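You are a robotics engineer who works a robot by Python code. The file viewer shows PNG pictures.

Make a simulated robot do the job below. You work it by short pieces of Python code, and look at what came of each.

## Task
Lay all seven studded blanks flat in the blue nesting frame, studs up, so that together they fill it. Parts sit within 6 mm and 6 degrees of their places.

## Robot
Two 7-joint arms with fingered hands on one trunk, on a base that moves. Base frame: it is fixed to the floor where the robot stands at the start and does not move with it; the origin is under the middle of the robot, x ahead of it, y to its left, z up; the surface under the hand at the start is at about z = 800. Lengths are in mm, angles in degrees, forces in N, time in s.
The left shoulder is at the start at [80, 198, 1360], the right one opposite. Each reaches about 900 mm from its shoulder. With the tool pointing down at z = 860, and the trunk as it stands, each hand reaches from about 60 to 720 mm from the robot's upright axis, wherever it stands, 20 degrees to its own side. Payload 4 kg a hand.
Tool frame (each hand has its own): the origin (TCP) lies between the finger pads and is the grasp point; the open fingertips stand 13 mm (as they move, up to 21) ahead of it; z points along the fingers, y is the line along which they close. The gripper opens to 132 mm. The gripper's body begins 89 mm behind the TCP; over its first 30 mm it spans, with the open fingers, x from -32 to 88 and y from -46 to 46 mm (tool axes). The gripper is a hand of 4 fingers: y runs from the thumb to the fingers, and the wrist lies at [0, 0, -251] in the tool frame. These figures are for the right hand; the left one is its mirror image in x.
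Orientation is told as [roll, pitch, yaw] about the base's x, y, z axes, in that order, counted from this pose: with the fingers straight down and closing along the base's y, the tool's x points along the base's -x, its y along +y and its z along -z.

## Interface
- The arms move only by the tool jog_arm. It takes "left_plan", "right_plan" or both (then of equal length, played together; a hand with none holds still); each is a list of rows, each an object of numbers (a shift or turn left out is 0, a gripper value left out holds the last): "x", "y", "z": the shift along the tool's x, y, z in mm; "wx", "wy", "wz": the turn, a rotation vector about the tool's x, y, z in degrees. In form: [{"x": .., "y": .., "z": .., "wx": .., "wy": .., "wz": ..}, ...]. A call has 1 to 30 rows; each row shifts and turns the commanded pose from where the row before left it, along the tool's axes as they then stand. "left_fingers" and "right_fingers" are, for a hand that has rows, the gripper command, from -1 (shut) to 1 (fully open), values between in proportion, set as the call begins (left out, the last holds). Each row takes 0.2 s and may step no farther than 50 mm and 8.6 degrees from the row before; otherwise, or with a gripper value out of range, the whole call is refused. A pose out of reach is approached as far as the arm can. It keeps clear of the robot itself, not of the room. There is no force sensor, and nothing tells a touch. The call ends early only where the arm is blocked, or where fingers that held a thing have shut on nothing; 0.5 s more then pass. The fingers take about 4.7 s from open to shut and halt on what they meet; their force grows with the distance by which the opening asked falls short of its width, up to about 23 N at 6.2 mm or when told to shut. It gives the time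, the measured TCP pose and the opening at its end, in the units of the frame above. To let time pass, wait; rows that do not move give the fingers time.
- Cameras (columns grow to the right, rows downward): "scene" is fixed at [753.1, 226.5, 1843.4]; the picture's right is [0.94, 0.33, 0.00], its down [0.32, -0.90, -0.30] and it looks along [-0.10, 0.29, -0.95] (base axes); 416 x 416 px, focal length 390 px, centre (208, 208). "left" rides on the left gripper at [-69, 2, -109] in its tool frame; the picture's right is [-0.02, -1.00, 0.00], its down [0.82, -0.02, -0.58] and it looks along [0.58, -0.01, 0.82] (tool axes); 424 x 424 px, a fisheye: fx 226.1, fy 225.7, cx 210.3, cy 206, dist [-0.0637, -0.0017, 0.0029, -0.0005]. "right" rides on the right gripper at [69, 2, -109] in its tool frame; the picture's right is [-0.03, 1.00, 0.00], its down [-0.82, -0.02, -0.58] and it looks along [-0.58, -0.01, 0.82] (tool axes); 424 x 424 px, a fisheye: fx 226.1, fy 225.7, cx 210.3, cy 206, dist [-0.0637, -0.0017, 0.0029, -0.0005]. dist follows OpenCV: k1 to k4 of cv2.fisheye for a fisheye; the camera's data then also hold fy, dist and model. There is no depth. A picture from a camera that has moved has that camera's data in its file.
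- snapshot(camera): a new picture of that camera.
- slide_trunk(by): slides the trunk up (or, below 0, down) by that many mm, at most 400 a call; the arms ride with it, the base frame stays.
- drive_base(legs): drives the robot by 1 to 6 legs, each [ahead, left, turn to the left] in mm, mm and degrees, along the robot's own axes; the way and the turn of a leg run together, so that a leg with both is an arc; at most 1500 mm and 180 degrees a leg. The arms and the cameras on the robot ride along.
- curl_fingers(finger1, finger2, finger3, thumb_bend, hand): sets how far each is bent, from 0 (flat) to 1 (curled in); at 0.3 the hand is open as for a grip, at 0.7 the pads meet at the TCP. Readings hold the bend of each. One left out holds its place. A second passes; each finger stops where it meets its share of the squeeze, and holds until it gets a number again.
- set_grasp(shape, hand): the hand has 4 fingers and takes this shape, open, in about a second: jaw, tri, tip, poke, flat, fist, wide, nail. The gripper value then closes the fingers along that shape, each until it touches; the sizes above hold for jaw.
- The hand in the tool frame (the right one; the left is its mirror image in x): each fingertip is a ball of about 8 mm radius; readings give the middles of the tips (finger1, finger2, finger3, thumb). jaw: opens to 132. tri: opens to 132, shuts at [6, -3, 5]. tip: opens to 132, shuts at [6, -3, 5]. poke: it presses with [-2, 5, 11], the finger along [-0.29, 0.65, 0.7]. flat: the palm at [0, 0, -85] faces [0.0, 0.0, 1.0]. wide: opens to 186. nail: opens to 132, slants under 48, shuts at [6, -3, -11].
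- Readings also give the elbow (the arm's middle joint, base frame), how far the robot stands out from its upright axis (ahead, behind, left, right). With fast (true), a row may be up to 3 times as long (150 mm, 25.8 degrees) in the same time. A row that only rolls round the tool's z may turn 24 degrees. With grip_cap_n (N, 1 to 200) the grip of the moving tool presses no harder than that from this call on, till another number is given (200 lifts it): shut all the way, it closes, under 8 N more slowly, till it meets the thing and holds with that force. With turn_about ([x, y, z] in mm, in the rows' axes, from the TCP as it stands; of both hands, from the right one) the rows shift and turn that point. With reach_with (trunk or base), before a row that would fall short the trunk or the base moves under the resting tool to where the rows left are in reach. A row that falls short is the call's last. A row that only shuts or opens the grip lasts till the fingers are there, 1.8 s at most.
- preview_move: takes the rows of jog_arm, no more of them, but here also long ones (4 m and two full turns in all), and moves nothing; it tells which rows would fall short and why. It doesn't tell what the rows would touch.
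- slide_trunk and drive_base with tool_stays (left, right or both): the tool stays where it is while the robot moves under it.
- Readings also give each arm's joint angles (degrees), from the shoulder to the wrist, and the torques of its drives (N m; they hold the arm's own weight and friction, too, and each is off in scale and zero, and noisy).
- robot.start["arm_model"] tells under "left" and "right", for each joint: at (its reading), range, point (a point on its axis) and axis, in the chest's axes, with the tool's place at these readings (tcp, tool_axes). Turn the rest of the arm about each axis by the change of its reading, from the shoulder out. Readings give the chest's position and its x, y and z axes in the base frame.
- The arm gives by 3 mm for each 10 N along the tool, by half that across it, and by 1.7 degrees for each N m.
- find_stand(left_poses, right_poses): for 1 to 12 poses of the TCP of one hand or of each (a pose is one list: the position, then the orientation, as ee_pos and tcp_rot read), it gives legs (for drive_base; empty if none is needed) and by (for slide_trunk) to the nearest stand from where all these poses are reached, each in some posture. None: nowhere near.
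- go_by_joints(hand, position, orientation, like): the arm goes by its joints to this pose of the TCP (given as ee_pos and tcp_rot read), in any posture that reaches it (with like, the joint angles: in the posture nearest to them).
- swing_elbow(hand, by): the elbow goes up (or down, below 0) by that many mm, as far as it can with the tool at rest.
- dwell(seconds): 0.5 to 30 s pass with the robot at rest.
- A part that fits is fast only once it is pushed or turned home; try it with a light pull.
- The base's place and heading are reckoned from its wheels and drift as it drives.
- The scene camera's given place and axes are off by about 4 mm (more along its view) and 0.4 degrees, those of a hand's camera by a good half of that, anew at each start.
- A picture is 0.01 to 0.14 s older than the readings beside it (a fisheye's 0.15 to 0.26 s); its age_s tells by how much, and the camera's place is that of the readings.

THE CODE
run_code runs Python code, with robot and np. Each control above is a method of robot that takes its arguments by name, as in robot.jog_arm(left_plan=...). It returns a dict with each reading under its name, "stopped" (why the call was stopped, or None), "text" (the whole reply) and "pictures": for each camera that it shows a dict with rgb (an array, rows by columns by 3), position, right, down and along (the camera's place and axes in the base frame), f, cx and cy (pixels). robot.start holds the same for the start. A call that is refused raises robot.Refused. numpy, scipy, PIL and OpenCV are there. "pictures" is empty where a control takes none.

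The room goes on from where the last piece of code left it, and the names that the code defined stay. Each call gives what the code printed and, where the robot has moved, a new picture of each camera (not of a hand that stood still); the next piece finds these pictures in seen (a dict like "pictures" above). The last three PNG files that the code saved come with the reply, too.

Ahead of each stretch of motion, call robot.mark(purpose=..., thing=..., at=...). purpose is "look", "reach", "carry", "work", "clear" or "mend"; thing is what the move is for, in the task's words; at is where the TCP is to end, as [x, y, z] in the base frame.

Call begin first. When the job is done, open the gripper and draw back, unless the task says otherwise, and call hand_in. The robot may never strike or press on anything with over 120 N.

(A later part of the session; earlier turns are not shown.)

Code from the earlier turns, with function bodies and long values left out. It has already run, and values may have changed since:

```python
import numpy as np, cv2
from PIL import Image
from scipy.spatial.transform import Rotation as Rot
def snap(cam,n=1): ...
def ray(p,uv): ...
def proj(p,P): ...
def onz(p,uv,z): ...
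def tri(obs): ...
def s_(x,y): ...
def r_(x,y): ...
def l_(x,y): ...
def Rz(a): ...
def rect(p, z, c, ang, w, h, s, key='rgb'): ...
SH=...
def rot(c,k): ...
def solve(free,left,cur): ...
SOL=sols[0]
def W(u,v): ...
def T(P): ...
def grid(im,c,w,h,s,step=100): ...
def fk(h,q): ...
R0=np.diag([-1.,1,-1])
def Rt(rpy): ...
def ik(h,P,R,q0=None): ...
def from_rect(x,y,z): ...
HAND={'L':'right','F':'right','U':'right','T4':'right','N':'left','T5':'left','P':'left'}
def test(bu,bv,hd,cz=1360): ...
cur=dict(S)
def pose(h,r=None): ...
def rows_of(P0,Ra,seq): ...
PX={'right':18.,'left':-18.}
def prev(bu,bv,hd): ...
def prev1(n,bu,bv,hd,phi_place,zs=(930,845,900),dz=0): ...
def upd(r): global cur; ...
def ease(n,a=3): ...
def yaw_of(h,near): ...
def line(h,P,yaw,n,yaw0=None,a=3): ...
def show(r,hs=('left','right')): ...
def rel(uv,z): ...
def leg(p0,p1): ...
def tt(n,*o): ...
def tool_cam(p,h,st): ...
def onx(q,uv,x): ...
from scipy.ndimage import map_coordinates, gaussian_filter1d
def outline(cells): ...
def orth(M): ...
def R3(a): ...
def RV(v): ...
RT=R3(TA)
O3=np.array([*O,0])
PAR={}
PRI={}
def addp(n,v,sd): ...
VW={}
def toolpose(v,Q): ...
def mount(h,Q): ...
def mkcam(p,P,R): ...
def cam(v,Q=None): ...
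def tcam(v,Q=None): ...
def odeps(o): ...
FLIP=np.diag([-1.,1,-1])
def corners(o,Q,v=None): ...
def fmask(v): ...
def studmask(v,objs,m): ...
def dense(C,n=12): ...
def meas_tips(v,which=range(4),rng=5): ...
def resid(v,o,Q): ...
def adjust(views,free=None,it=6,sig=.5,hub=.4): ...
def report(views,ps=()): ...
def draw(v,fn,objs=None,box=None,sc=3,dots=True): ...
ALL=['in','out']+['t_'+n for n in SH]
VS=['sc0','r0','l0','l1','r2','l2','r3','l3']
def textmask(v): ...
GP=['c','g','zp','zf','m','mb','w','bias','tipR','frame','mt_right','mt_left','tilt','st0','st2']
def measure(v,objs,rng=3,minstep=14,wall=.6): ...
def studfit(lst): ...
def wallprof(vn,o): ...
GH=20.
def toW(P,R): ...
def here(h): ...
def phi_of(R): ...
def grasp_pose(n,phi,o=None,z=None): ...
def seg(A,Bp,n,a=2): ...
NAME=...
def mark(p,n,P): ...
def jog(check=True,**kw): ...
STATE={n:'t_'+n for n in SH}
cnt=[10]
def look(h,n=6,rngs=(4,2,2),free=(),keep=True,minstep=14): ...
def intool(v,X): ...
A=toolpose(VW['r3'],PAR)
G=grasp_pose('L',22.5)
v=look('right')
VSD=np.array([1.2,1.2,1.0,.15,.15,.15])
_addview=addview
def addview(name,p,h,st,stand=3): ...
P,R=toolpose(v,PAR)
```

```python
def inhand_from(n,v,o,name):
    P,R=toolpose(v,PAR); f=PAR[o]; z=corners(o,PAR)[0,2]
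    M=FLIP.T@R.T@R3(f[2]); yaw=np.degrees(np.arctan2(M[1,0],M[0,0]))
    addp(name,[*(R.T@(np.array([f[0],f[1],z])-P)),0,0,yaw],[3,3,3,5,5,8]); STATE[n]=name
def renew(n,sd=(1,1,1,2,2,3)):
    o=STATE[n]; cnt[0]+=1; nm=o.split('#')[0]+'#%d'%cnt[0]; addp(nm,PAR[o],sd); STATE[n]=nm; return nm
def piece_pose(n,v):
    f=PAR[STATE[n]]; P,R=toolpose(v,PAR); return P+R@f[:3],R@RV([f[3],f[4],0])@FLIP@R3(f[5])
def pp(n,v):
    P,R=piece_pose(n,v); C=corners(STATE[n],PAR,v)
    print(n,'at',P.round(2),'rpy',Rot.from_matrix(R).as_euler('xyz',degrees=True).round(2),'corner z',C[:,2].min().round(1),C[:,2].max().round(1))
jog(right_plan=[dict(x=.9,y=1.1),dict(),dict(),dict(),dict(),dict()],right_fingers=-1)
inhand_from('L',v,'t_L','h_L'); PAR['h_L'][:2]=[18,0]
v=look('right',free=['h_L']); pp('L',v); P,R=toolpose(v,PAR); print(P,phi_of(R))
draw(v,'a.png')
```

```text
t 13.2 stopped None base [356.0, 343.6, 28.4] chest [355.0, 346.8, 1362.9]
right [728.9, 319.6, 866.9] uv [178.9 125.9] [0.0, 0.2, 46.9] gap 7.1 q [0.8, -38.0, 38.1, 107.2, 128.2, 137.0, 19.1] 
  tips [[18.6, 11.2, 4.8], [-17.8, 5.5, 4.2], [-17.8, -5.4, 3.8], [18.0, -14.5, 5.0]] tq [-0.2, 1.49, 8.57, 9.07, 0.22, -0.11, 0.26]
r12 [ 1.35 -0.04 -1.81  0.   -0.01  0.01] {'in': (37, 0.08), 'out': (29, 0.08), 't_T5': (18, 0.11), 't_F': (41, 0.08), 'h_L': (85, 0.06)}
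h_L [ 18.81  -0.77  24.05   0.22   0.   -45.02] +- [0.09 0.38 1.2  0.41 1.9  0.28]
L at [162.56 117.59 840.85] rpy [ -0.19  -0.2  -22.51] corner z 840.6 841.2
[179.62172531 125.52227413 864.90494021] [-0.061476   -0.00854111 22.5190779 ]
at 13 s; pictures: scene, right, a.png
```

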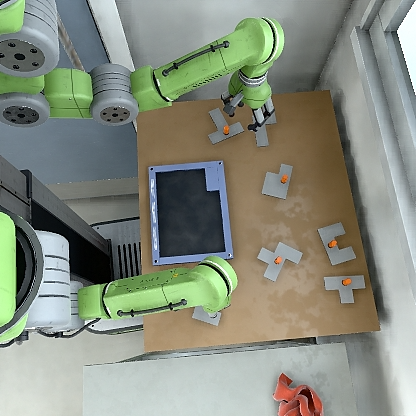

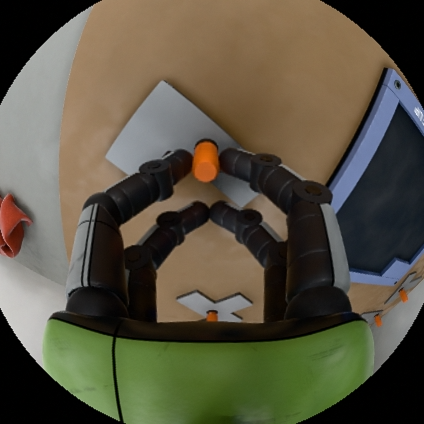

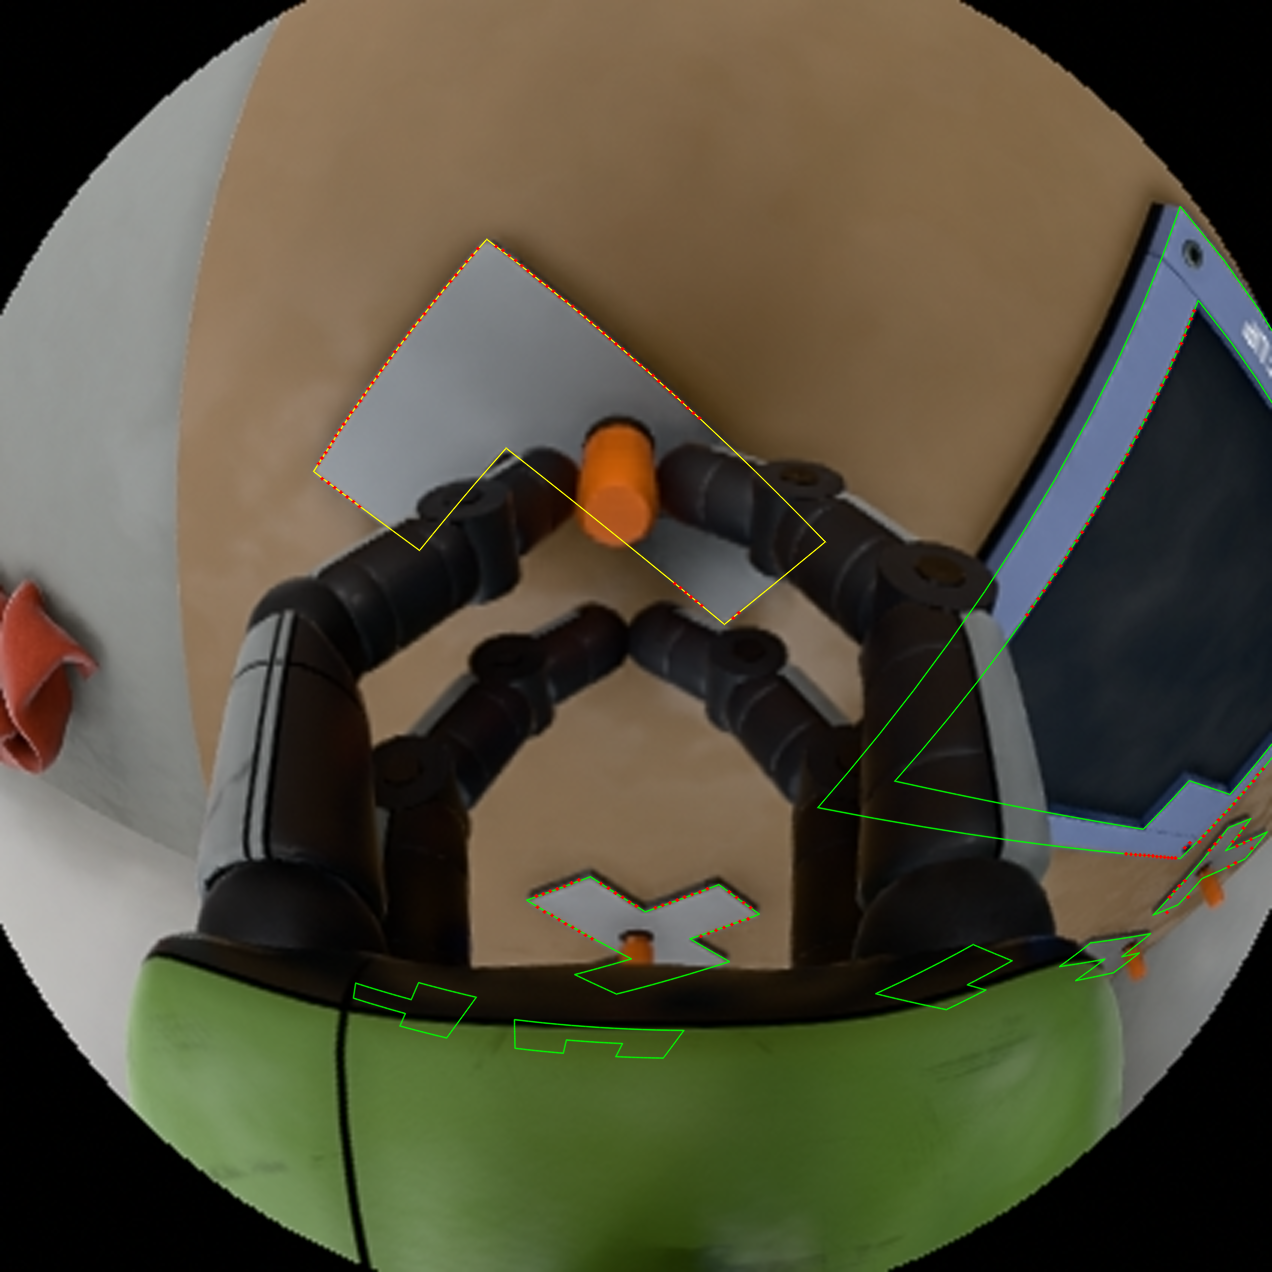

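```python
for n in ('l1','r1','r2','l2','r3','l3','r11'): PRI['v_'+n]=(np.zeros(6),np.array([2.5,2.5,2.5 if n=='r11' else 1.2,.2,.2,.2]))
BIAS={'L':(-.3,-.3),'N':(-.3,0),'U':(-.2,.3),'T5':(.2,.3),'P':(.3,-.3),'F':(-.1,-.1),'T4':(0,0)}
TH=5.
def goal(n):
    k,o=SOL[n]; f=PAR['frame']; return f[:2]+Rz(f[2])@((np.array(o)-[2,3])*PAR['c'][0]+BIAS[n]),90*k+f[2]
def tool_for(n,ztop,g=None,level=True):
    xy,a=g or goal(n); f=PAR[STATE[n]]
    Rh=(RV([f[3],f[4],0]) if level else np.eye(3))@FLIP@R3(f[5]); R=R3(a)@Rh.T
    return np.array([*xy,ztop])-R@f[:3],R
def sm(x): x=np.clip(x,0,1); return x*x*(3-2*x)
def arc(A,Bp,zc,pre=2,post=2,up=4,dn=4,turn=None,pivot=(0,0,0),nmin=5,via=None):
    pv=np.array(pivot,float); a=A[0]+A[1]@pv; b=Bp[0]+Bp[1]@pv
    ea,eb=phi_of(A[1]),phi_of(Bp[1]); d=(eb[2]-ea[2]+180)%360-180
    if turn is not None: d+=360*round((turn-d)/360)
    Ra=R3(-ea[2])@A[1]; Rb=R3(-eb[2])@Bp[1]; w=Rot.from_matrix(Rb@Ra.T).as_rotvec()
    mid=(a+b)[:2]/2 if via is None else np.array(via,float)
    L=2*max(np.linalg.norm(mid-a[:2]),np.linalg.norm(mid-b[:2]))
    n=max(int(np.ceil(max(abs(d)/8.3,L/42)))+2,nmin); s=np.r_[np.zeros(pre),ease(n,3),np.ones(post)]; N=len(s); out=[]
    for i,t in enumerate(s):
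        z=a[2]+(zc-a[2])*sm((i+1)/up)+(b[2]-zc)*sm((i+1-(N-dn))/dn)
        xy=(1-t)**2*a[:2]+2*t*(1-t)*mid+t*t*b[:2]
        R=R3(ea[2]+d*t)@Rot.from_rotvec(w*t).as_matrix()@Ra
        out.append((np.array([*xy,z])-R@pv,R))
    return out
Z2=[dict(),dict()]
A=toolpose(v,PAR); G=tool_for('L',PAR['zf'][0]+TH+8,level=False)
seq=arc(A,G,900,pre=2,post=1,pivot=(18,0,0)); print(len(seq),G[0],phi_of(G[1]))
mark('carry','L',tool_for('L',PAR['zp'][0]+PAR['dq'][0])[0])
jog(right_plan=rows_of(*A,seq)+Z2)
o=renew('L',(2,2,2,5,5,5))
v=look('right',free=[o],rngs=(6,3,2)); pp('L',v); print(goal('L'),v['p']['age_s']); P,R=toolpose(v,PAR); print(P,phi_of(R))
draw(v,'a.png')
```

```text
19 [ 93.29396774 262.28758725 885.43266193] [  0.           0.         135.03745004]
t 17.6 stopped None base [356.0, 343.6, 28.4] chest [354.8, 346.7, 1362.9]
right [592.4, 406.6, 886.7] uv [ 90.5 261.6] [-0.1, -0.1, 159.4] gap 5.9 q [-41.2, -52.0, 52.9, 104.6, 130.7, 133.5, -49.1] 
  tips [[18.3, 10.4, 4.9], [-17.8, 5.5, 4.2], [-17.8, -5.4, 3.8], [18.0, -12.6, 5.1]] tq [-0.21, -0.17, 9.06, 9.77, 0.17, -0.24, 0.22]
r14 [ 3.28  1.   -1.2  -0.15  0.   -0.18] {'in': (22, 0.09), 'out': (154, 0.11), 't_T5': (24, 0.1), 'h_L#13': (93, 0.06)}
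h_L#13 [ 20.18  -0.69  23.38  -1.16  -4.32 -44.51] +- [0.14 0.37 1.12 0.47 1.84 0.24]
L at [108.23 248.93 861.99] rpy [ 3.76 -2.26 90.25] corner z 858.0 866.0
(array([107.14319728, 249.54104847]), np.float64(90.0127395061045)) 0.246
[ 93.47335513 262.75391564 885.34339985] [ -0.06183147   0.074472   134.83716707]
at 18 s; pictures: scene, right, a.png
```

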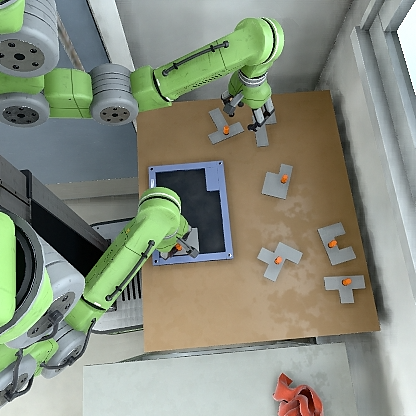

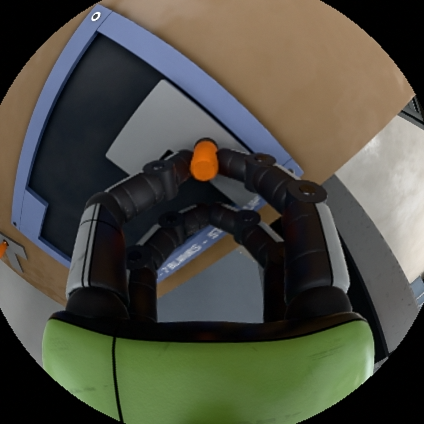

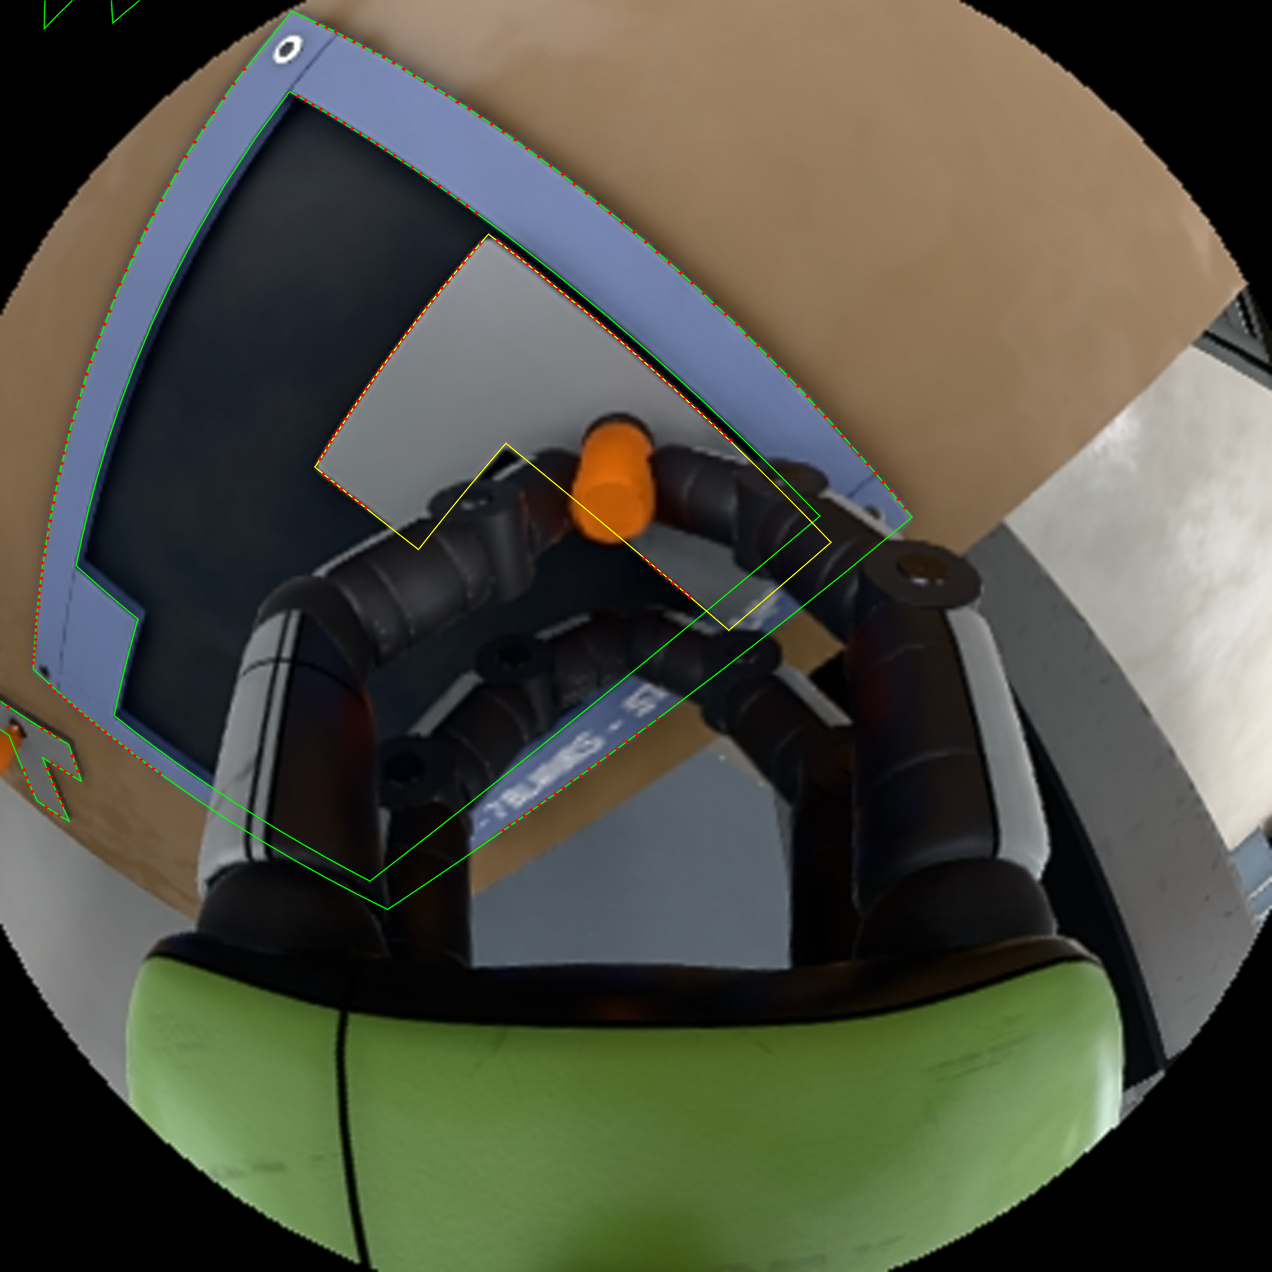

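```python
addp('stud',[6.5,31,7.],[.5,1.5,.7])
def obj_frame(o,Q,v):
    f=Q[o]
    if o[0]=='h':
        P,R=toolpose(v,Q); return P+R@f[:3],R@RV([f[3],f[4],0])@FLIP
    if o[0]=='f': return f[:3],RV([f[3],f[4],0])
    return np.array([f[0],f[1],Q['zp'][0]+(Q['dq'][0] if o[0]=='q' else 0)]),np.eye(3)
def meas_stud(v,o,rng=3):
    q=cam(v); b,Rb=obj_frame(o,PAR,v); rs,hs,rc=PAR['stud']; im=v['p']['fl']
    if np.linalg.norm(b-q['position'])>330 or v['h']=='scene': return
    an=np.radians(np.arange(0,360,10)); cir=np.c_[np.cos(an),np.sin(an)]
    f=lambda r,z: proj(q,np.c_[cir*r,np.full(len(an),z)]@Rb.T+b)
    hull=cv2.convexHull(np.r_[f(rs,hs),f(rs,5)].astype(np.float32))[:,0].astype(float)
    hull=np.r_[hull,hull[:1]]; L=np.r_[0,np.cumsum(np.linalg.norm(np.diff(hull,axis=0),axis=1))]
    ss=np.arange(0,L[-1],2.); g=lambda s:np.c_[np.interp(s%L[-1],L,hull[:,0]),np.interp(s%L[-1],L,hull[:,1])]
    uv=g(ss); t=g(ss+.7)-g(ss-.7); t/=np.linalg.norm(t,axis=1)[:,None]; nn=np.c_[t[:,1],-t[:,0]]; nn*=np.sign(((uv-hull.mean(0))*nn).sum(1))[:,None]
    A_=Rb.T@(q['position']-b); D=ray(q,uv)@Rb; zc=A_[2]-D[:,2]*(D[:,:2]@A_[:2])/np.maximum((D[:,:2]**2).sum(1),1e-9)
    m=fmask(v); near=np.linalg.norm(intool(v,b)[:2]-[PX[v['h']],0])<6 and intool(v,b)[2]<32
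    out=[]; s=np.arange(-rng-2.5,rng+2.51,.25)
    def edge(ch,p,n,step):
        G=p+n*s[:,None]; pr=map_coordinates(ch,[G[:,1],G[:,0]],order=1,mode='nearest'); gr=-gaussian_filter1d(pr,2,order=1); k=10+np.argmax(gr[10:-10])
        if k<=10 or k>=len(s)-11 or pr[k-6]-pr[k+6]<step: return None
        if not near and map_coordinates(m,[G[k-4:k+5,1],G[k-4:k+5,0]],order=0,cval=1).any(): return None
        w=np.maximum(gr[k-5:k+6]-.3*gr[k],0); return p+n*(w@s[k-5:k+6]/w.sum())
    for p,n,z in zip(uv,nn,zc):
        if z<7 or (o[0]=='h' and z<27): continue
        e=edge(im[...,0]-im[...,2],p,n,50)
        if e is not None: out.append([0,*e])
    d=A_[:2]/np.linalg.norm(A_[:2])
    if np.linalg.norm(A_[:2])/A_[2]>.25:
        for c_,p,p2 in zip(cir,f(rc,0),f(rc+.2,0)):
            if c_@d>.5:
                e=edge(-im[...,1],p,(p2-p)/np.linalg.norm(p2-p),18)
                if e is not None: out.append([1,*e])
    if len(out)>5: v['obs']['s'+o]=np.array(out)
_resid=resid; _odeps=odeps; _measure2=measure
def odeps(o): return [d for d in _odeps(o[1:]) if d not in 'cg']+['stud'] if o[0]=='s' else _odeps(o)
def resid(v,o,Q):
    if o[0]!='s': return _resid(v,o,Q)
    ob=v['obs'][o]; q=cam(v,Q); b,Rb=obj_frame(o[1:],Q,v); rs,hs,rc=Q['stud']
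    A_=Rb.T@(q['position']-b); D=ray(q,ob[:,1:])@Rb; zc=A_[2]-D[:,2]*(D[:,:2]@A_[:2])/np.maximum((D[:,:2]**2).sum(1),1e-9)
    z=np.where(ob[:,0]==1,0,np.clip(zc,4,hs)); t=(z-A_[2])/D[:,2]
    return (np.linalg.norm(A_[:2]+D[:,:2]*t[:,None],axis=1)-np.where(ob[:,0]==1,rc,rs))*226/t
def measure(v,objs,rng=3,minstep=14,wall=.6):
    _measure2(v,objs,rng,minstep,wall)
    for o in objs:
        if o not in('in','out'): meas_stud(v,o,max(rng,3))
PAR['h_L#13'][:5]=[18.8,-.7,24,0,0]
for k in range(2):
    for n in VS:
        if 'objs' in VW[n]: measure(VW[n],VW[n]['objs'],rng=3-k)
    adjust(VS,it=8)
report(VS,GP+['stud','t_L','h_L','h_L#13']); pp('L',v); print(goal('L'))
draw(VW['r12'],'a.png',box=(150,110,270,230),sc=8);draw(v,'b.png',box=(150,110,270,230),sc=8)
```

```text
sc0 [ 3.89  3.61  2.49 -0.03  0.55 -0.09] {'in': (82, 0.16), 'out': (113, 0.12), 't_T5': (30, 0.16), 't_N': (27, 0.13), 't_P': (25, 0.19), 't_F': (35, 0.08), 't_U': (37, 0.05), 't_T4': (30, 0.1), 't_L': (37, 0.13)}
r0 [ 0.31  0.49  0.29  0.02 -0.02 -0.04] {'tips': (84, 0.17), 'in': (47, 0.11), 'out': (55, 0.09), 't_P': (13, 0.11), 't_L': (32, 0.18)}
l0 [-0.19 -0.41 -0.26 -0.03  0.03 -0.01] {'tips': (71, 0.15), 'in': (33, 0.06), 'out': (8, 0.05)}
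l1 [-0.75 -0.89 -0.51 -0.06  0.08  0.01] {'in': (26, 0.07), 'out': (26, 0.1), 't_F': (11, 0.09), 't_L': (15, 0.08)}
r2 [-0.37 -0.    0.63  0.03 -0.21  0.03] {'in': (28, 0.09), 'out': (28, 0.06), 't_T5': (4, 0.03), 't_F': (30, 0.07), 't_L': (44, 0.1), 'st_L': (32, 0.08)}
l2 [ 0.3  -0.08  0.87  0.07 -0.12 -0.02] {'in': (52, 0.07), 'out': (124, 0.07), 't_T5': (63, 0.11), 't_N': (29, 0.04), 't_P': (27, 0.06), 't_F': (18, 0.07), 't_U': (14, 0.19), 'st_T5': (30, 0.06)}
r3 [-4.1  -0.74 -0.12 -0.02 -0.19  0.16] {'in': (59, 0.1), 'out': (84, 0.09), 't_T5': (22, 0.07), 't_F': (51, 0.07), 't_U': (22, 0.1), 't_T4': (8, 0.08), 't_L': (92, 0.07), 'st_L': (31, 0.25)}
l3 [-2.06  0.2   0.53 -0.02 -0.04 -0.04] {'tips': (84, 0.17), 'in': (42, 0.07), 'out': (68, 0.04), 't_T5': (73, 0.1), 't_N': (70, 0.07), 't_P': (69, 0.08), 't_U': (19, 0.15), 'st_T5': (28, 0.23), 'st_N': (30, 0.05), 'st_P': (30, 0.05)}
r11 [-0.19 -0.46  2.15 -0.01  0.07 -0.01] {'tips': (79, 0.17), 'in': (34, 0.06), 'out': (30, 0.09), 't_T5': (20, 0.15), 't_F': (41, 0.16), 't_L': (92, 0.1), 'st_F': (12, 0.11), 'st_L': (48, 0.17)}
r1 [0. 0. 0. 0. 0. 0.] {'tips': (84, 0.16)}
r12 [-0.02 -0.29 -1.12 -0.    0.04  0.09] {'in': (38, 0.06), 'out': (29, 0.05), 't_T5': (18, 0.15), 't_F': (41, 0.1), 'h_L': (85, 0.07), 'st_F': (12, 0.19), 'sh_L': (36, 0.23)}
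r14 [ 1.42  0.51 -0.31 -0.07  0.04 -0.14] {'in': (22, 0.05), 'out': (155, 0.1), 't_T5': (24, 0.1), 'h_L#13': (93, 0.12), 'sh_L#13': (37, 0.25)}
c [34.16] +- [0.11]
g [-0.74] +- [0.06]
zp [841.55] +- [0.87]
zf [849.28] +- [0.84]
m [0.5] +- [0.17]
mb [0.59] +- [0.17]
w [18.65] +- [0.17]
bias [0.06] +- [0.03]
tipR [7.71] +- [0.06]
frame [139.51 351.93   0.06] +- [0.8  0.91 0.11]
mt_right [ 0.95  1.74 -1.38 -0.18 -0.37  0.31] +- [0.24 0.24 0.28 0.08 0.1  0.08]
mt_left [ 2.56  0.72  0.53  0.02 -0.03  0.1 ] +- [0.3  0.34 0.31 0.12 0.13 0.09]
tilt [-0.02 -0.06] +- [0.06 0.08]
st0 [6.85 1.33 0.07] +- [1.41 1.46 0.15]
st2 [-1.19 -1.39 -0.14] +- [1.93 2.12 0.16]
stud [ 6.78 30.57  7.28] +- [0.05 0.21 0.06]
t_L [160.59 117.72 -22.52] +- [0.82 0.77 0.13]
h_L [ 18.81  -0.78  24.     0.01  -0.   -45.  ] +- [0.23 0.11 0.54 0.18 0.26 0.14]
h_L#13 [ 20.22  -0.12  21.11  -2.27  -1.66 -44.67] +- [0.23 0.12 0.57 0.2  0.28 0.14]
L at [106.   248.07 865.16] rpy [ 2.74  0.36 90.22] corner z 862.4 867.7
(array([105.15774044, 249.09988896]), np.float64(90.06028752767656))
at 18 s; pictures: a.png, b.png
```

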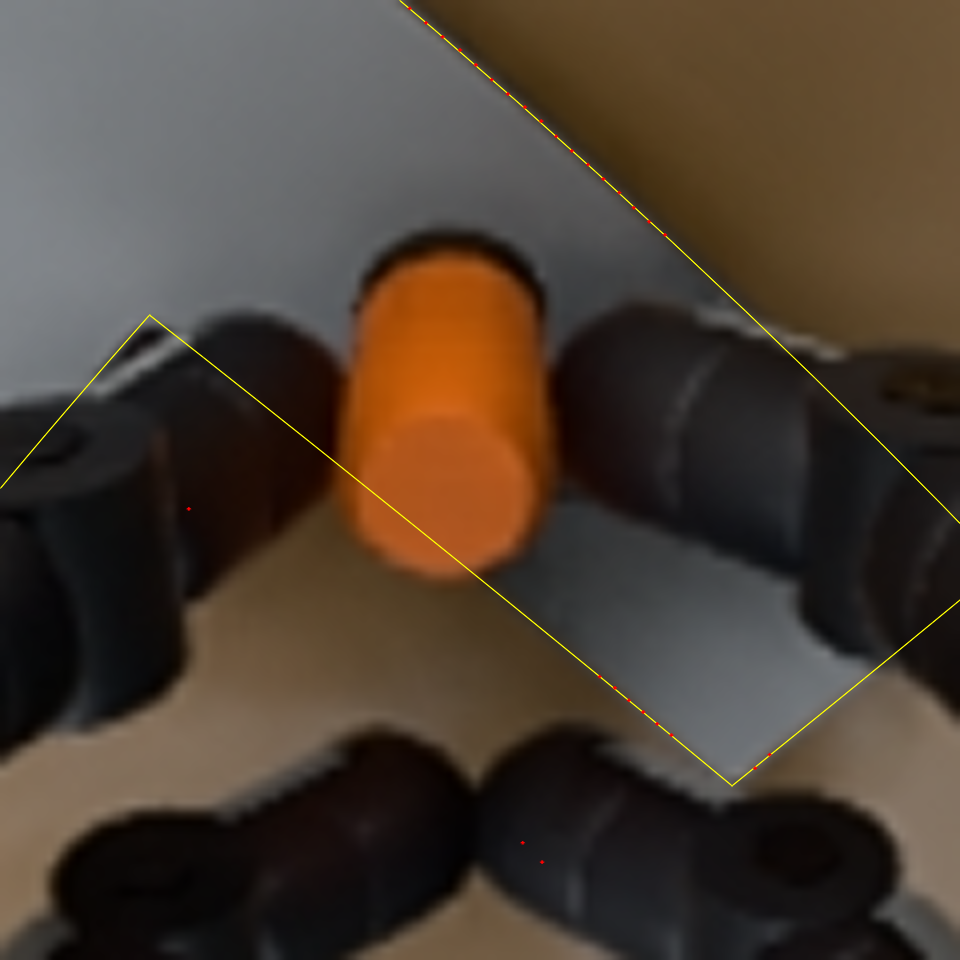

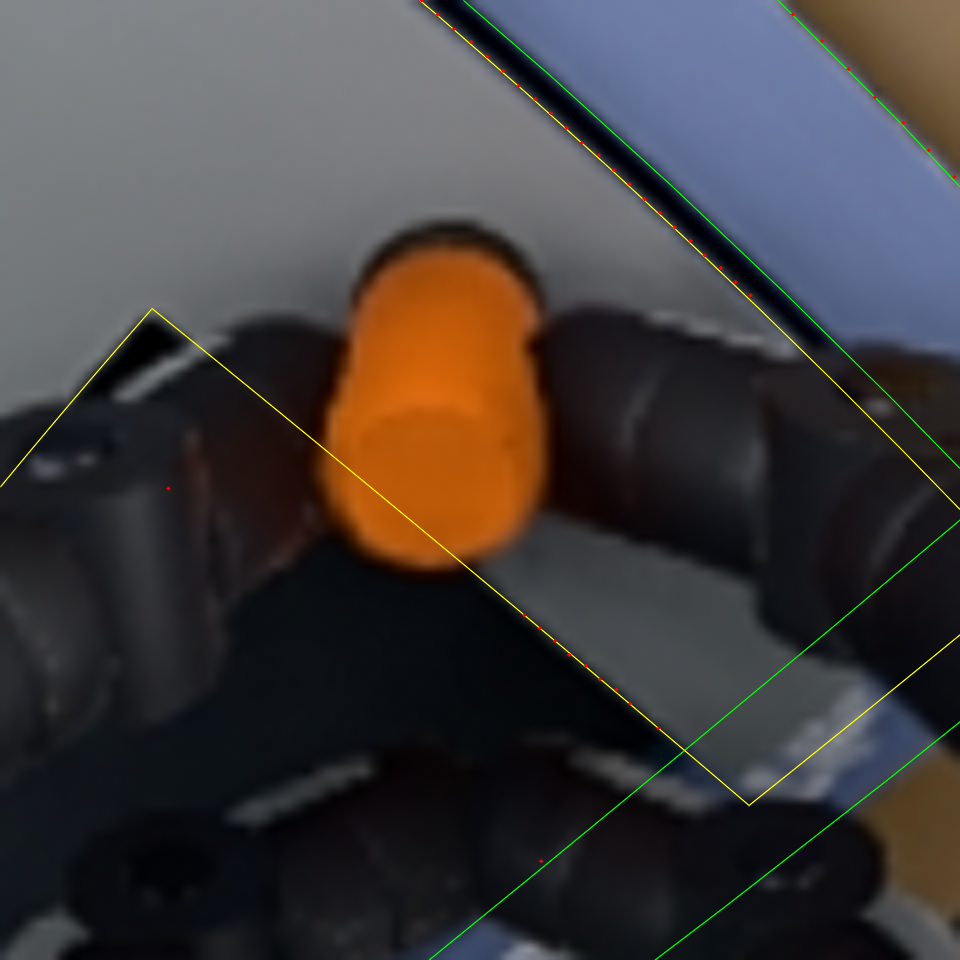

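```python
addp('cap',[5.3,1.5],[1,1])
def odeps(o): return [d for d in _odeps(o[1:]) if d not in 'cg']+['stud','cap'] if o[0]=='s' else _odeps(o)
SW=.6
def resid(v,o,Q):
    if o[0]!='s': return _resid(v,o,Q)
    ob=v['obs'][o]; q=cam(v,Q); b,Rb=obj_frame(o[1:],Q,v); rs,hs,rc=Q['stud']; r2_,hc=Q['cap']
    A_=Rb.T@(q['position']-b); D=ray(q,ob[:,1:])@Rb; zc=A_[2]-D[:,2]*(D[:,:2]@A_[:2])/np.maximum((D[:,:2]**2).sum(1),1e-9)
    def d(z,r):
        t=(z-A_[2])/D[:,2]; return (np.linalg.norm(A_[:2]+D[:,:2]*t[:,None],axis=1)-r)*226/t
    return SW*np.where(ob[:,0]==1,d(0*zc,rc),np.minimum(d(np.clip(zc,4,hs-hc),rs),d(0*zc+hs,r2_)))
def draw(v,fn,objs=None,box=None,sc=3,dots=True,gam=1):
    box=box or (0,0,*v['p']['rgb'].shape[1::-1]); x0,y0,x1,y1=box
    im=np.clip(cv2.resize(255*(v['p']['fl'][y0:y1,x0:x1]/255)**gam,None,fx=sc,fy=sc,interpolation=cv2.INTER_CUBIC),0,255).astype(np.uint8); q=cam(v)
    f=lambda uv: np.round(((np.array(uv)-[x0,y0]+.5)*sc-.5)*16).astype(np.int32)
    for o in (v['objs'] if objs is None else objs): cv2.polylines(im,[f(proj(q,dense(corners(o,PAR,v))))],True,(0,255,0) if o[0]!='h' else (255,255,0),1,cv2.LINE_AA,4)
    if dots:
        for o,ob in v['obs'].items():
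            for m in (ob[:,1:] if o=='tips' or o[0]=='s' else ob[2]): cv2.circle(im,tuple(int(a) for a in f(m)),20 if sc<5 else 32,(255,0,0) if o[0]!='s' else (0,255,255),-1,cv2.LINE_AA,4)
    Image.fromarray(im).save(fn)
def meas_held(v,o,rng):
    # first colour edge met on the way out from the grey face
    q=cam(v); img=v['p']['fl']; m=studmask(v,[o],fmask(v)); C=corners(o,PAR,v); I=[];Tt=[]
    for i in range(len(C)):
        a,b=C[i],C[(i+1)%len(C)]; Lp=np.linalg.norm(np.diff(proj(q,[a,(a+b)/2,b]),axis=0),axis=1).sum()
        n=int(min(max((Lp-5)/2.,1),80)); e=2.5/Lp; I+=[i]*n; Tt+=list(e+(np.arange(n)+.5)/n*(1-2*e))
    I=np.array(I);Tt=np.array(Tt); D=C[(I+1)%len(C)]-C[I]; X=C[I]+D*Tt[:,None]; D/=np.linalg.norm(D,axis=1)[:,None]
    uv=proj(q,X); t=proj(q,X+D*.1)-uv; t/=np.linalg.norm(t,axis=1)[:,None]; nn=np.c_[t[:,1],-t[:,0]]
    nn*=np.sign(((proj(q,X+np.c_[D[:,1],-D[:,0],0*Tt]*.1)-uv)*nn).sum(1))[:,None]
    s=np.arange(-rng-2.5,rng+2.51,.25); G=uv[:,None]+nn[:,None]*s[None,:,None]
    pr=np.stack([map_coordinates(img[...,c],[G[...,1],G[...,0]],order=1,mode='nearest') for c in range(3)],-1)
    mk=map_coordinates(m,[G[...,1],G[...,0]],order=0,cval=1)
    gr=np.linalg.norm(gaussian_filter1d(pr,2,axis=1,order=1)*4,axis=2)/3**.5; keep=[];M=[]
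    for j in range(len(X)):
        g=gr[j]; ks=[k for k in range(10,len(s)-10) if g[k]>=g[k-1] and g[k]>g[k+1] and g[k]>max(6,.35*g[8:-8].max())]
        if not ks: continue
        k=ks[0]; col=pr[j,k-8]
        if mk[j,k-3:k+4].any() or not(.85*col[0]<col[2]<1.3*col[0]) or col[2]<45: continue
        dl=.5*(g[k-1]-g[k+1])/(g[k-1]-2*g[k]+g[k+1]-1e-9); keep.append(j); M.append(uv[j]+nn[j]*(s[k]+dl*.25))
    v['obs'][o]=(I[keep],Tt[keep],np.array(M),nn[keep])
def measure(v,objs,rng=3,minstep=14,wall=.6):
    _measure2(v,objs,rng,minstep,wall)
    for o in objs:
        if o[0]=='h': meas_held(v,o,rng)
        if o not in('in','out'): meas_stud(v,o,max(rng,3))
PAR['h_L#13'][:5]=[19.5,-.7,23.5,-1,-2]
for k in range(3):
    for n in VS:
        if 'objs' in VW[n]: measure(VW[n],VW[n]['objs'],rng=(3,2,2)[k])
    adjust(VS,it=8)
report(VS[-4:],GP+['stud','cap','t_L','h_L','h_L#13']); pp('L',v); print(goal('L'))
draw(v,'a.png',box=(95,65,315,235),sc=5,gam=.7);draw(v,'b.png',objs=[],box=(180,130,290,230),sc=9,dots=False,gam=.6)
```

```text
r11 [-0.15 -0.44  2.19 -0.01  0.07 -0.  ] {'tips': (79, 0.17), 'in': (34, 0.07), 'out': (30, 0.09), 't_T5': (20, 0.14), 't_F': (41, 0.12), 't_L': (92, 0.09), 'st_F': (12, 0.1), 'st_L': (51, 0.12)}
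r1 [0. 0. 0. 0. 0. 0.] {'tips': (84, 0.16)}
r12 [-0.03 -0.25 -1.1  -0.01  0.03  0.09] {'in': (38, 0.07), 'out': (29, 0.06), 't_T5': (18, 0.15), 't_F': (40, 0.07), 'h_L': (111, 0.07), 'st_F': (12, 0.16), 'sh_L': (37, 0.12)}
r14 [ 1.43  0.5  -0.3  -0.07  0.04 -0.14] {'in': (22, 0.05), 'out': (155, 0.1), 't_T5': (24, 0.09), 'h_L#13': (121, 0.1), 'sh_L#13': (38, 0.22)}
c [34.16] +- [0.11]
g [-0.74] +- [0.06]
zp [841.59] +- [0.87]
zf [849.34] +- [0.84]
m [0.49] +- [0.17]
mb [0.61] +- [0.17]
w [18.63] +- [0.17]
bias [0.07] +- [0.03]
tipR [7.71] +- [0.06]
frame [139.53 351.89   0.06] +- [0.8  0.91 0.11]
mt_right [ 0.96  1.74 -1.38 -0.18 -0.37  0.31] +- [0.24 0.24 0.28 0.08 0.1  0.08]
mt_left [ 2.54  0.72  0.54  0.02 -0.02  0.1 ] +- [0.3  0.34 0.31 0.12 0.13 0.09]
tilt [-0.02 -0.06] +- [0.06 0.08]
st0 [6.93 1.35 0.07] +- [1.41 1.46 0.15]
st2 [-1.16 -1.38 -0.14] +- [1.93 2.13 0.16]
stud [ 6.77 31.76  7.28] +- [0.07 0.85 0.08]
cap [5.3  1.16] +- [1.   0.84]
t_L [160.62 117.73 -22.52] +- [0.82 0.77 0.13]
h_L [ 18.79  -0.8   24.06   0.04   0.02 -44.97] +- [0.23 0.11 0.55 0.21 0.29 0.13]
h_L#13 [ 20.15  -0.17  21.39  -2.03  -1.59 -44.73] +- [0.23 0.12 0.58 0.24 0.3  0.13]
L at [105.99 248.13 864.89] rpy [ 2.52  0.25 90.16] corner z 862.5 867.2
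(array([105.17148518, 249.06220395]), np.float64(90.06024391214265))
at 18 s; pictures: a.png, b.png
```

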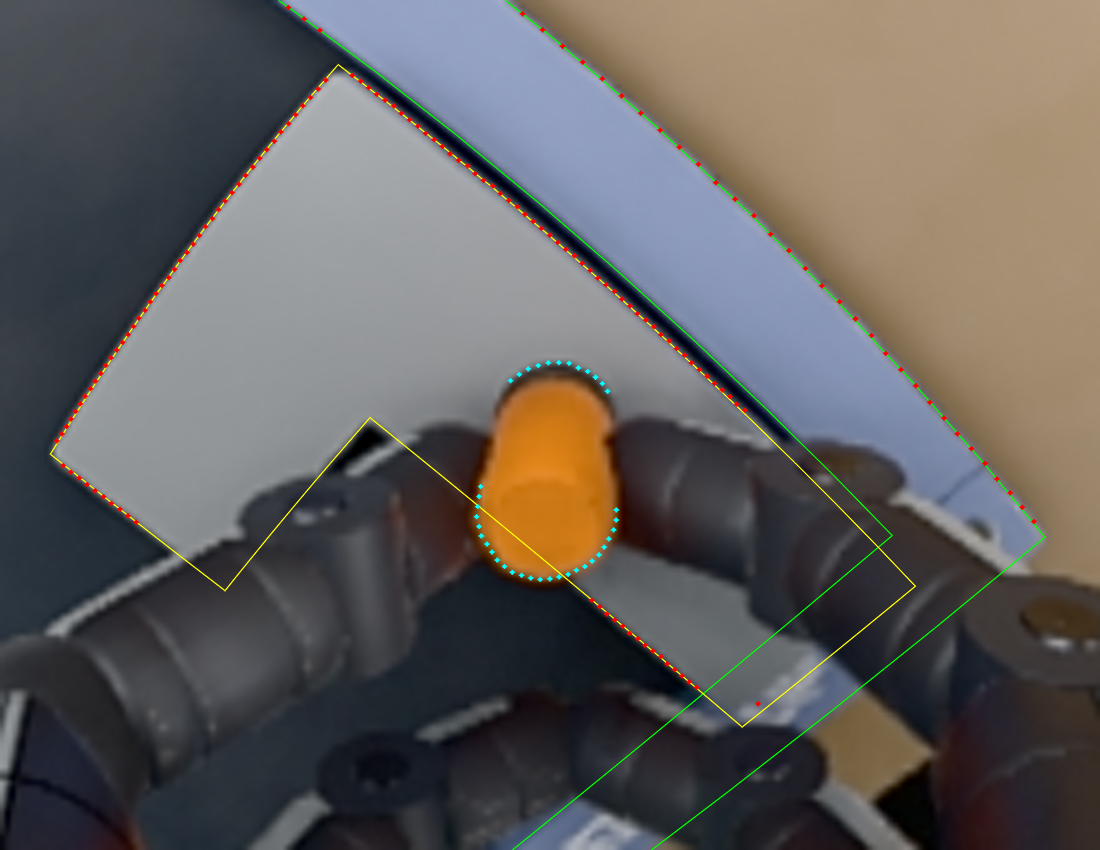

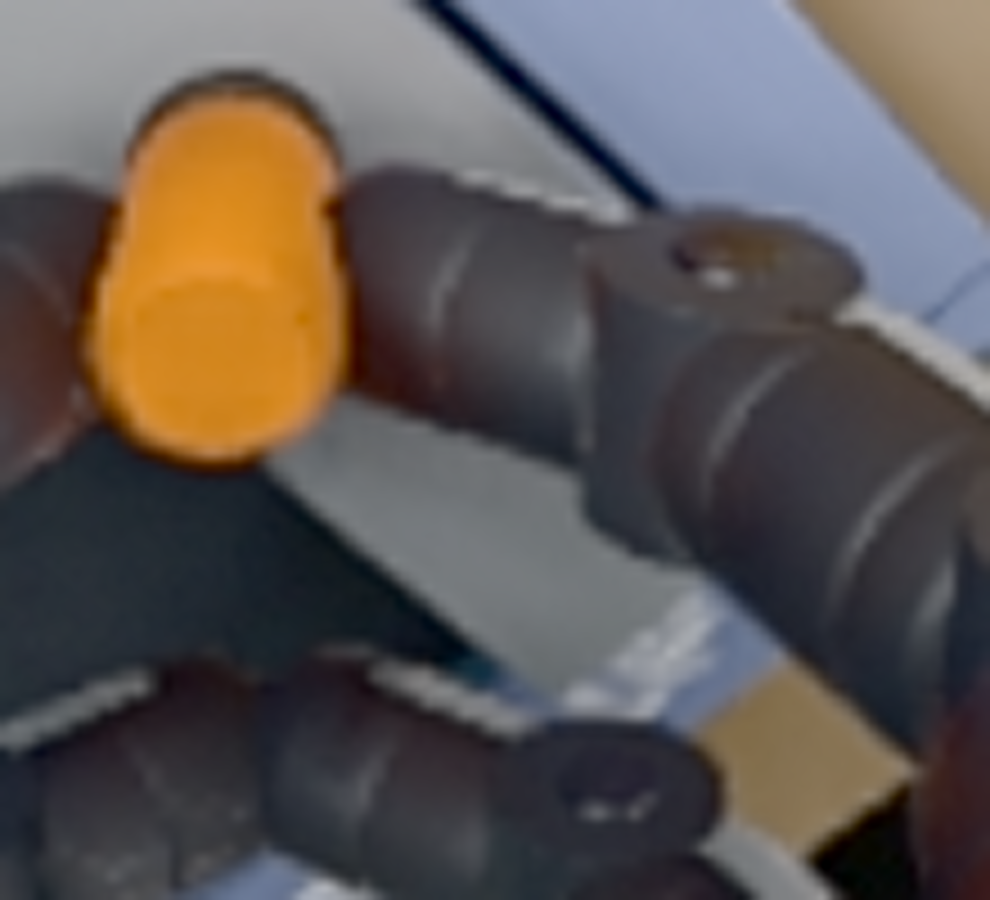

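```python
def edgeprof(vn,o,i,t0,t1,ch=2):
    v=VW[vn];q=cam(v);C=corners(o,PAR,v);a,b=C[i],C[(i+1)%len(C)];D=(b-a)/np.linalg.norm(b-a)
    X=a+(b-a)*np.linspace(t0,t1,40)[:,None];uv=proj(q,X);t=proj(q,X+D*.1)-uv;t/=np.linalg.norm(t,axis=1)[:,None];nn=np.c_[t[:,1],-t[:,0]]
    nn*=np.sign(((proj(q,X+np.array([D[1],-D[0],0])*.1)-uv)*nn).sum(1))[:,None]
    s=np.arange(-4,4.1,.5);G=uv[:,None]+nn[:,None]*s[None,:,None]
    return uv[20].round(),map_coordinates(v['p']['fl'][...,ch],[G[...,1],G[...,0]],order=3).mean(0).round().astype(int)
for i in range(6):
    print(i,*edgeprof('r12','h_L',i,.1,.4));print(i,*edgeprof('r14','h_L#13',i,.1,.4))
a=VW['r12']['p']['fl'][65:235,95:315].mean(2);b=VW['r14']['p']['fl'][65:235,95:315].mean(2)
ga=lambda x:np.hypot(cv2.Sobel(x,-1,1,0),cv2.Sobel(x,-1,0,1))
up=lambda x:cv2.resize(x,None,fx=5,fy=5,interpolation=cv2.INTER_CUBIC)
Image.fromarray(np.clip(np.dstack([ga(up(a))*6,ga(up(b))*4,ga(up(b))*4]),0,255).astype(np.uint8)).save('a.png')
```

```text
0 [144. 100.] [138 138 138 138 139 138 135 124 101  77  61  56  55  56  58  60  61]
0 [145.  98.] [142 142 143 144 146 149 146 123  83  45  27  25  29  31  32  32  33]
1 [113. 163.] [156 156 156 157 157 156 153 145 130 114 103  98  96  96  96  97  97]
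1 [113. 162.] [122 122 122 123 125 126 124 110  84  53  31  22  22  24  26  27  28]
2 [146. 175.] [27 27 27 27 29 30 31 32 32 33 33 32 30 28 26 26 25]
2 [146. 174.] [31 28 27 27 28 28 28 28 29 29 29 30 30 30 30 31 32]
3 [188. 165.] [15 15 15 15 15 15 14 14 15 16 16 16 15 13 13 12 12]
3 [189. 165.] [13 14 14 14 14 14 14 15 14 14 13 13 13 13 14 14 14]
4 [249. 201.] [116 116 117 118 118 117 113 104  91  77  67  61  60  60  62  63  64]
4 [251. 203.] [ 74  78  85  94 103 107 108 109 112 116 116 113 108 107 108 108 103]
5 [251. 156.] [32 33 34 35 36 38 38 38 36 34 32 31 31 31 31 30 29]
5 [253. 157.] [50 51 52 54 55 58 59 57 50 41 32 27 24 26 32 43 56]
at 18 s; pictures: a.png
```

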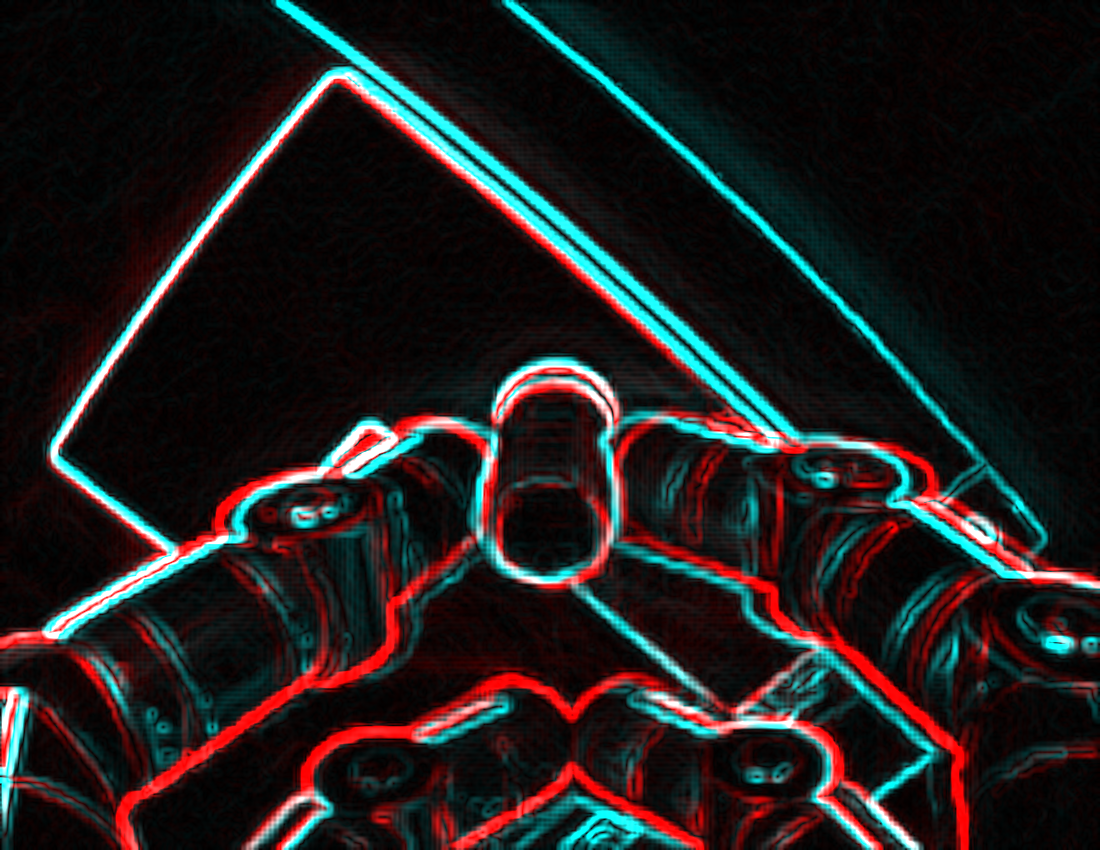

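```python
_measure3=measure
def measure(v,objs,rng=3,minstep=14,wall=.6):
    pin=v['obs'].get('pinch')
    _measure3(v,objs,rng,minstep,wall); q=cam(v)
    for o in objs:
        if o in v['obs'] and o not in('in','out') and v['h']!='scene':
            I,Tt,M,nn=v['obs'][o]
            if len(I)<4: del v['obs'][o]; continue
            C=corners(o,PAR,v); X=C[I]+(C[(I+1)%len(C)]-C[I])*Tt[:,None]
            wd=((proj(q,X-[0,0,TH])-proj(q,X))*nn).sum(1)
            # on the table a steeply seen wall is dark, so its top edge is safe
            D=C[(I+1)%len(C)]-C[I]; D/=np.linalg.norm(D,axis=1)[:,None]; d=q['position']-X; d/=np.linalg.norm(d,axis=1)[:,None]
            k=(wd<.25)|((D[:,1]*d[:,0]-D[:,0]*d[:,1])>.4)
            if k.sum()>3: v['obs'][o]=(I[k],Tt[k],M[k],nn[k])
            else: del v['obs'][o]
        if o[0]=='h' and o[2:].split('#')[0] in PIN: v['obs']['p'+o]=None
PIN={}
_resid2=resid;_odeps2=odeps
def pinch_pt(f,hh=19.): return f[:3]+RV([f[3],f[4],0])@[0,0,-hh]
def odeps(o): return [o[1:]] if o[0]=='p' else _odeps2(o)
def resid(v,o,Q):
    if o[0]=='p': return (pinch_pt(Q[o[1:]])-PIN[o[3:].split('#')[0]])*.5/np.array([.7,1.,.5])
    return _resid2(v,o,Q)
_draw=draw
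def draw(v,*a,**k):
    w=dict(v); w['obs']={o:x for o,x in v['obs'].items() if o[0]!='p'}; _draw(w,*a,**k)
PIN['L']=pinch_pt(PAR['h_L'])
PAR['h_L#13'][:5]=[19.5,-.7,23.5,-1,0]
for k in range(3):
    for n in VS:
        if 'objs' in VW[n]: measure(VW[n],VW[n]['objs'],rng=(3,2,2)[k])
    adjust(VS,it=8)
report(VS[-4:],GP+['stud','cap','t_L','h_L','h_L#13']); pp('L',v); print(goal('L'),pinch_pt(PAR['h_L#13']))
draw(v,'a.png',box=(95,65,315,235),sc=5,gam=.7)
```

```text
r11 [-0.31 -0.44  2.22 -0.02  0.06 -0.02] {'tips': (79, 0.17), 'in': (35, 0.05), 'out': (30, 0.11), 't_T5': (20, 0.13), 't_F': (37, 0.12), 't_L': (56, 0.06), 'st_F': (12, 0.13), 'st_L': (51, 0.12)}
r1 [0. 0. 0. 0. 0. 0.] {'tips': (84, 0.16)}
r12 [-0.05 -0.25 -1.11 -0.    0.04  0.09] {'in': (38, 0.06), 'out': (29, 0.04), 't_T5': (18, 0.15), 't_F': (36, 0.08), 'h_L': (65, 0.05), 'st_F': (12, 0.17), 'sh_L': (37, 0.13), 'ph_L': (3, 0.01)}
r14 [ 1.48  0.49 -0.34 -0.07  0.03 -0.14] {'in': (23, 0.05), 'out': (155, 0.1), 't_T5': (24, 0.09), 'h_L#13': (72, 0.05), 'sh_L#13': (38, 0.11), 'ph_L#13': (3, 0.31)}
c [34.21] +- [0.1]
g [-0.8] +- [0.08]
zp [841.56] +- [0.71]
zf [849.32] +- [0.7]
m [0.35] +- [0.19]
mb [0.55] +- [0.18]
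w [18.46] +- [0.19]
bias [0.08] +- [0.03]
tipR [7.72] +- [0.06]
frame [139.55 351.91   0.07] +- [0.8  0.85 0.11]
mt_right [ 0.98  1.75 -1.34 -0.17 -0.38  0.31] +- [0.24 0.24 0.26 0.08 0.1  0.08]
mt_left [ 2.55  0.72  0.54  0.02 -0.02  0.1 ] +- [0.3  0.34 0.31 0.12 0.13 0.09]
tilt [-0.02 -0.06] +- [0.06 0.08]
st0 [7.06 1.13 0.12] +- [1.36 1.48 0.15]
st2 [-1.13 -1.35 -0.14] +- [1.93 2.12 0.16]
stud [ 6.79 31.65  7.32] +- [0.07 0.86 0.08]
cap [5.3  1.21] +- [1.   0.84]
t_L [160.58 117.73 -22.45] +- [0.82 0.77 0.15]
h_L [ 18.76  -0.78  24.07  -0.01   0.08 -44.92] +- [0.17 0.13 0.35 0.21 0.3  0.14]
h_L#13 [ 19.29  -0.95  23.75  -1.08  -0.32 -45.01] +- [0.18 0.14 0.38 0.22 0.31 0.14]
L at [106.   249.29 862.51] rpy [ 0.95  0.48 89.88] corner z 861.2 863.5
(array([105.15668254, 248.93385538]), np.float64(90.06643136244689)) [19.39275865 -1.30964517  4.75157766]
at 18 s; pictures: a.png
```

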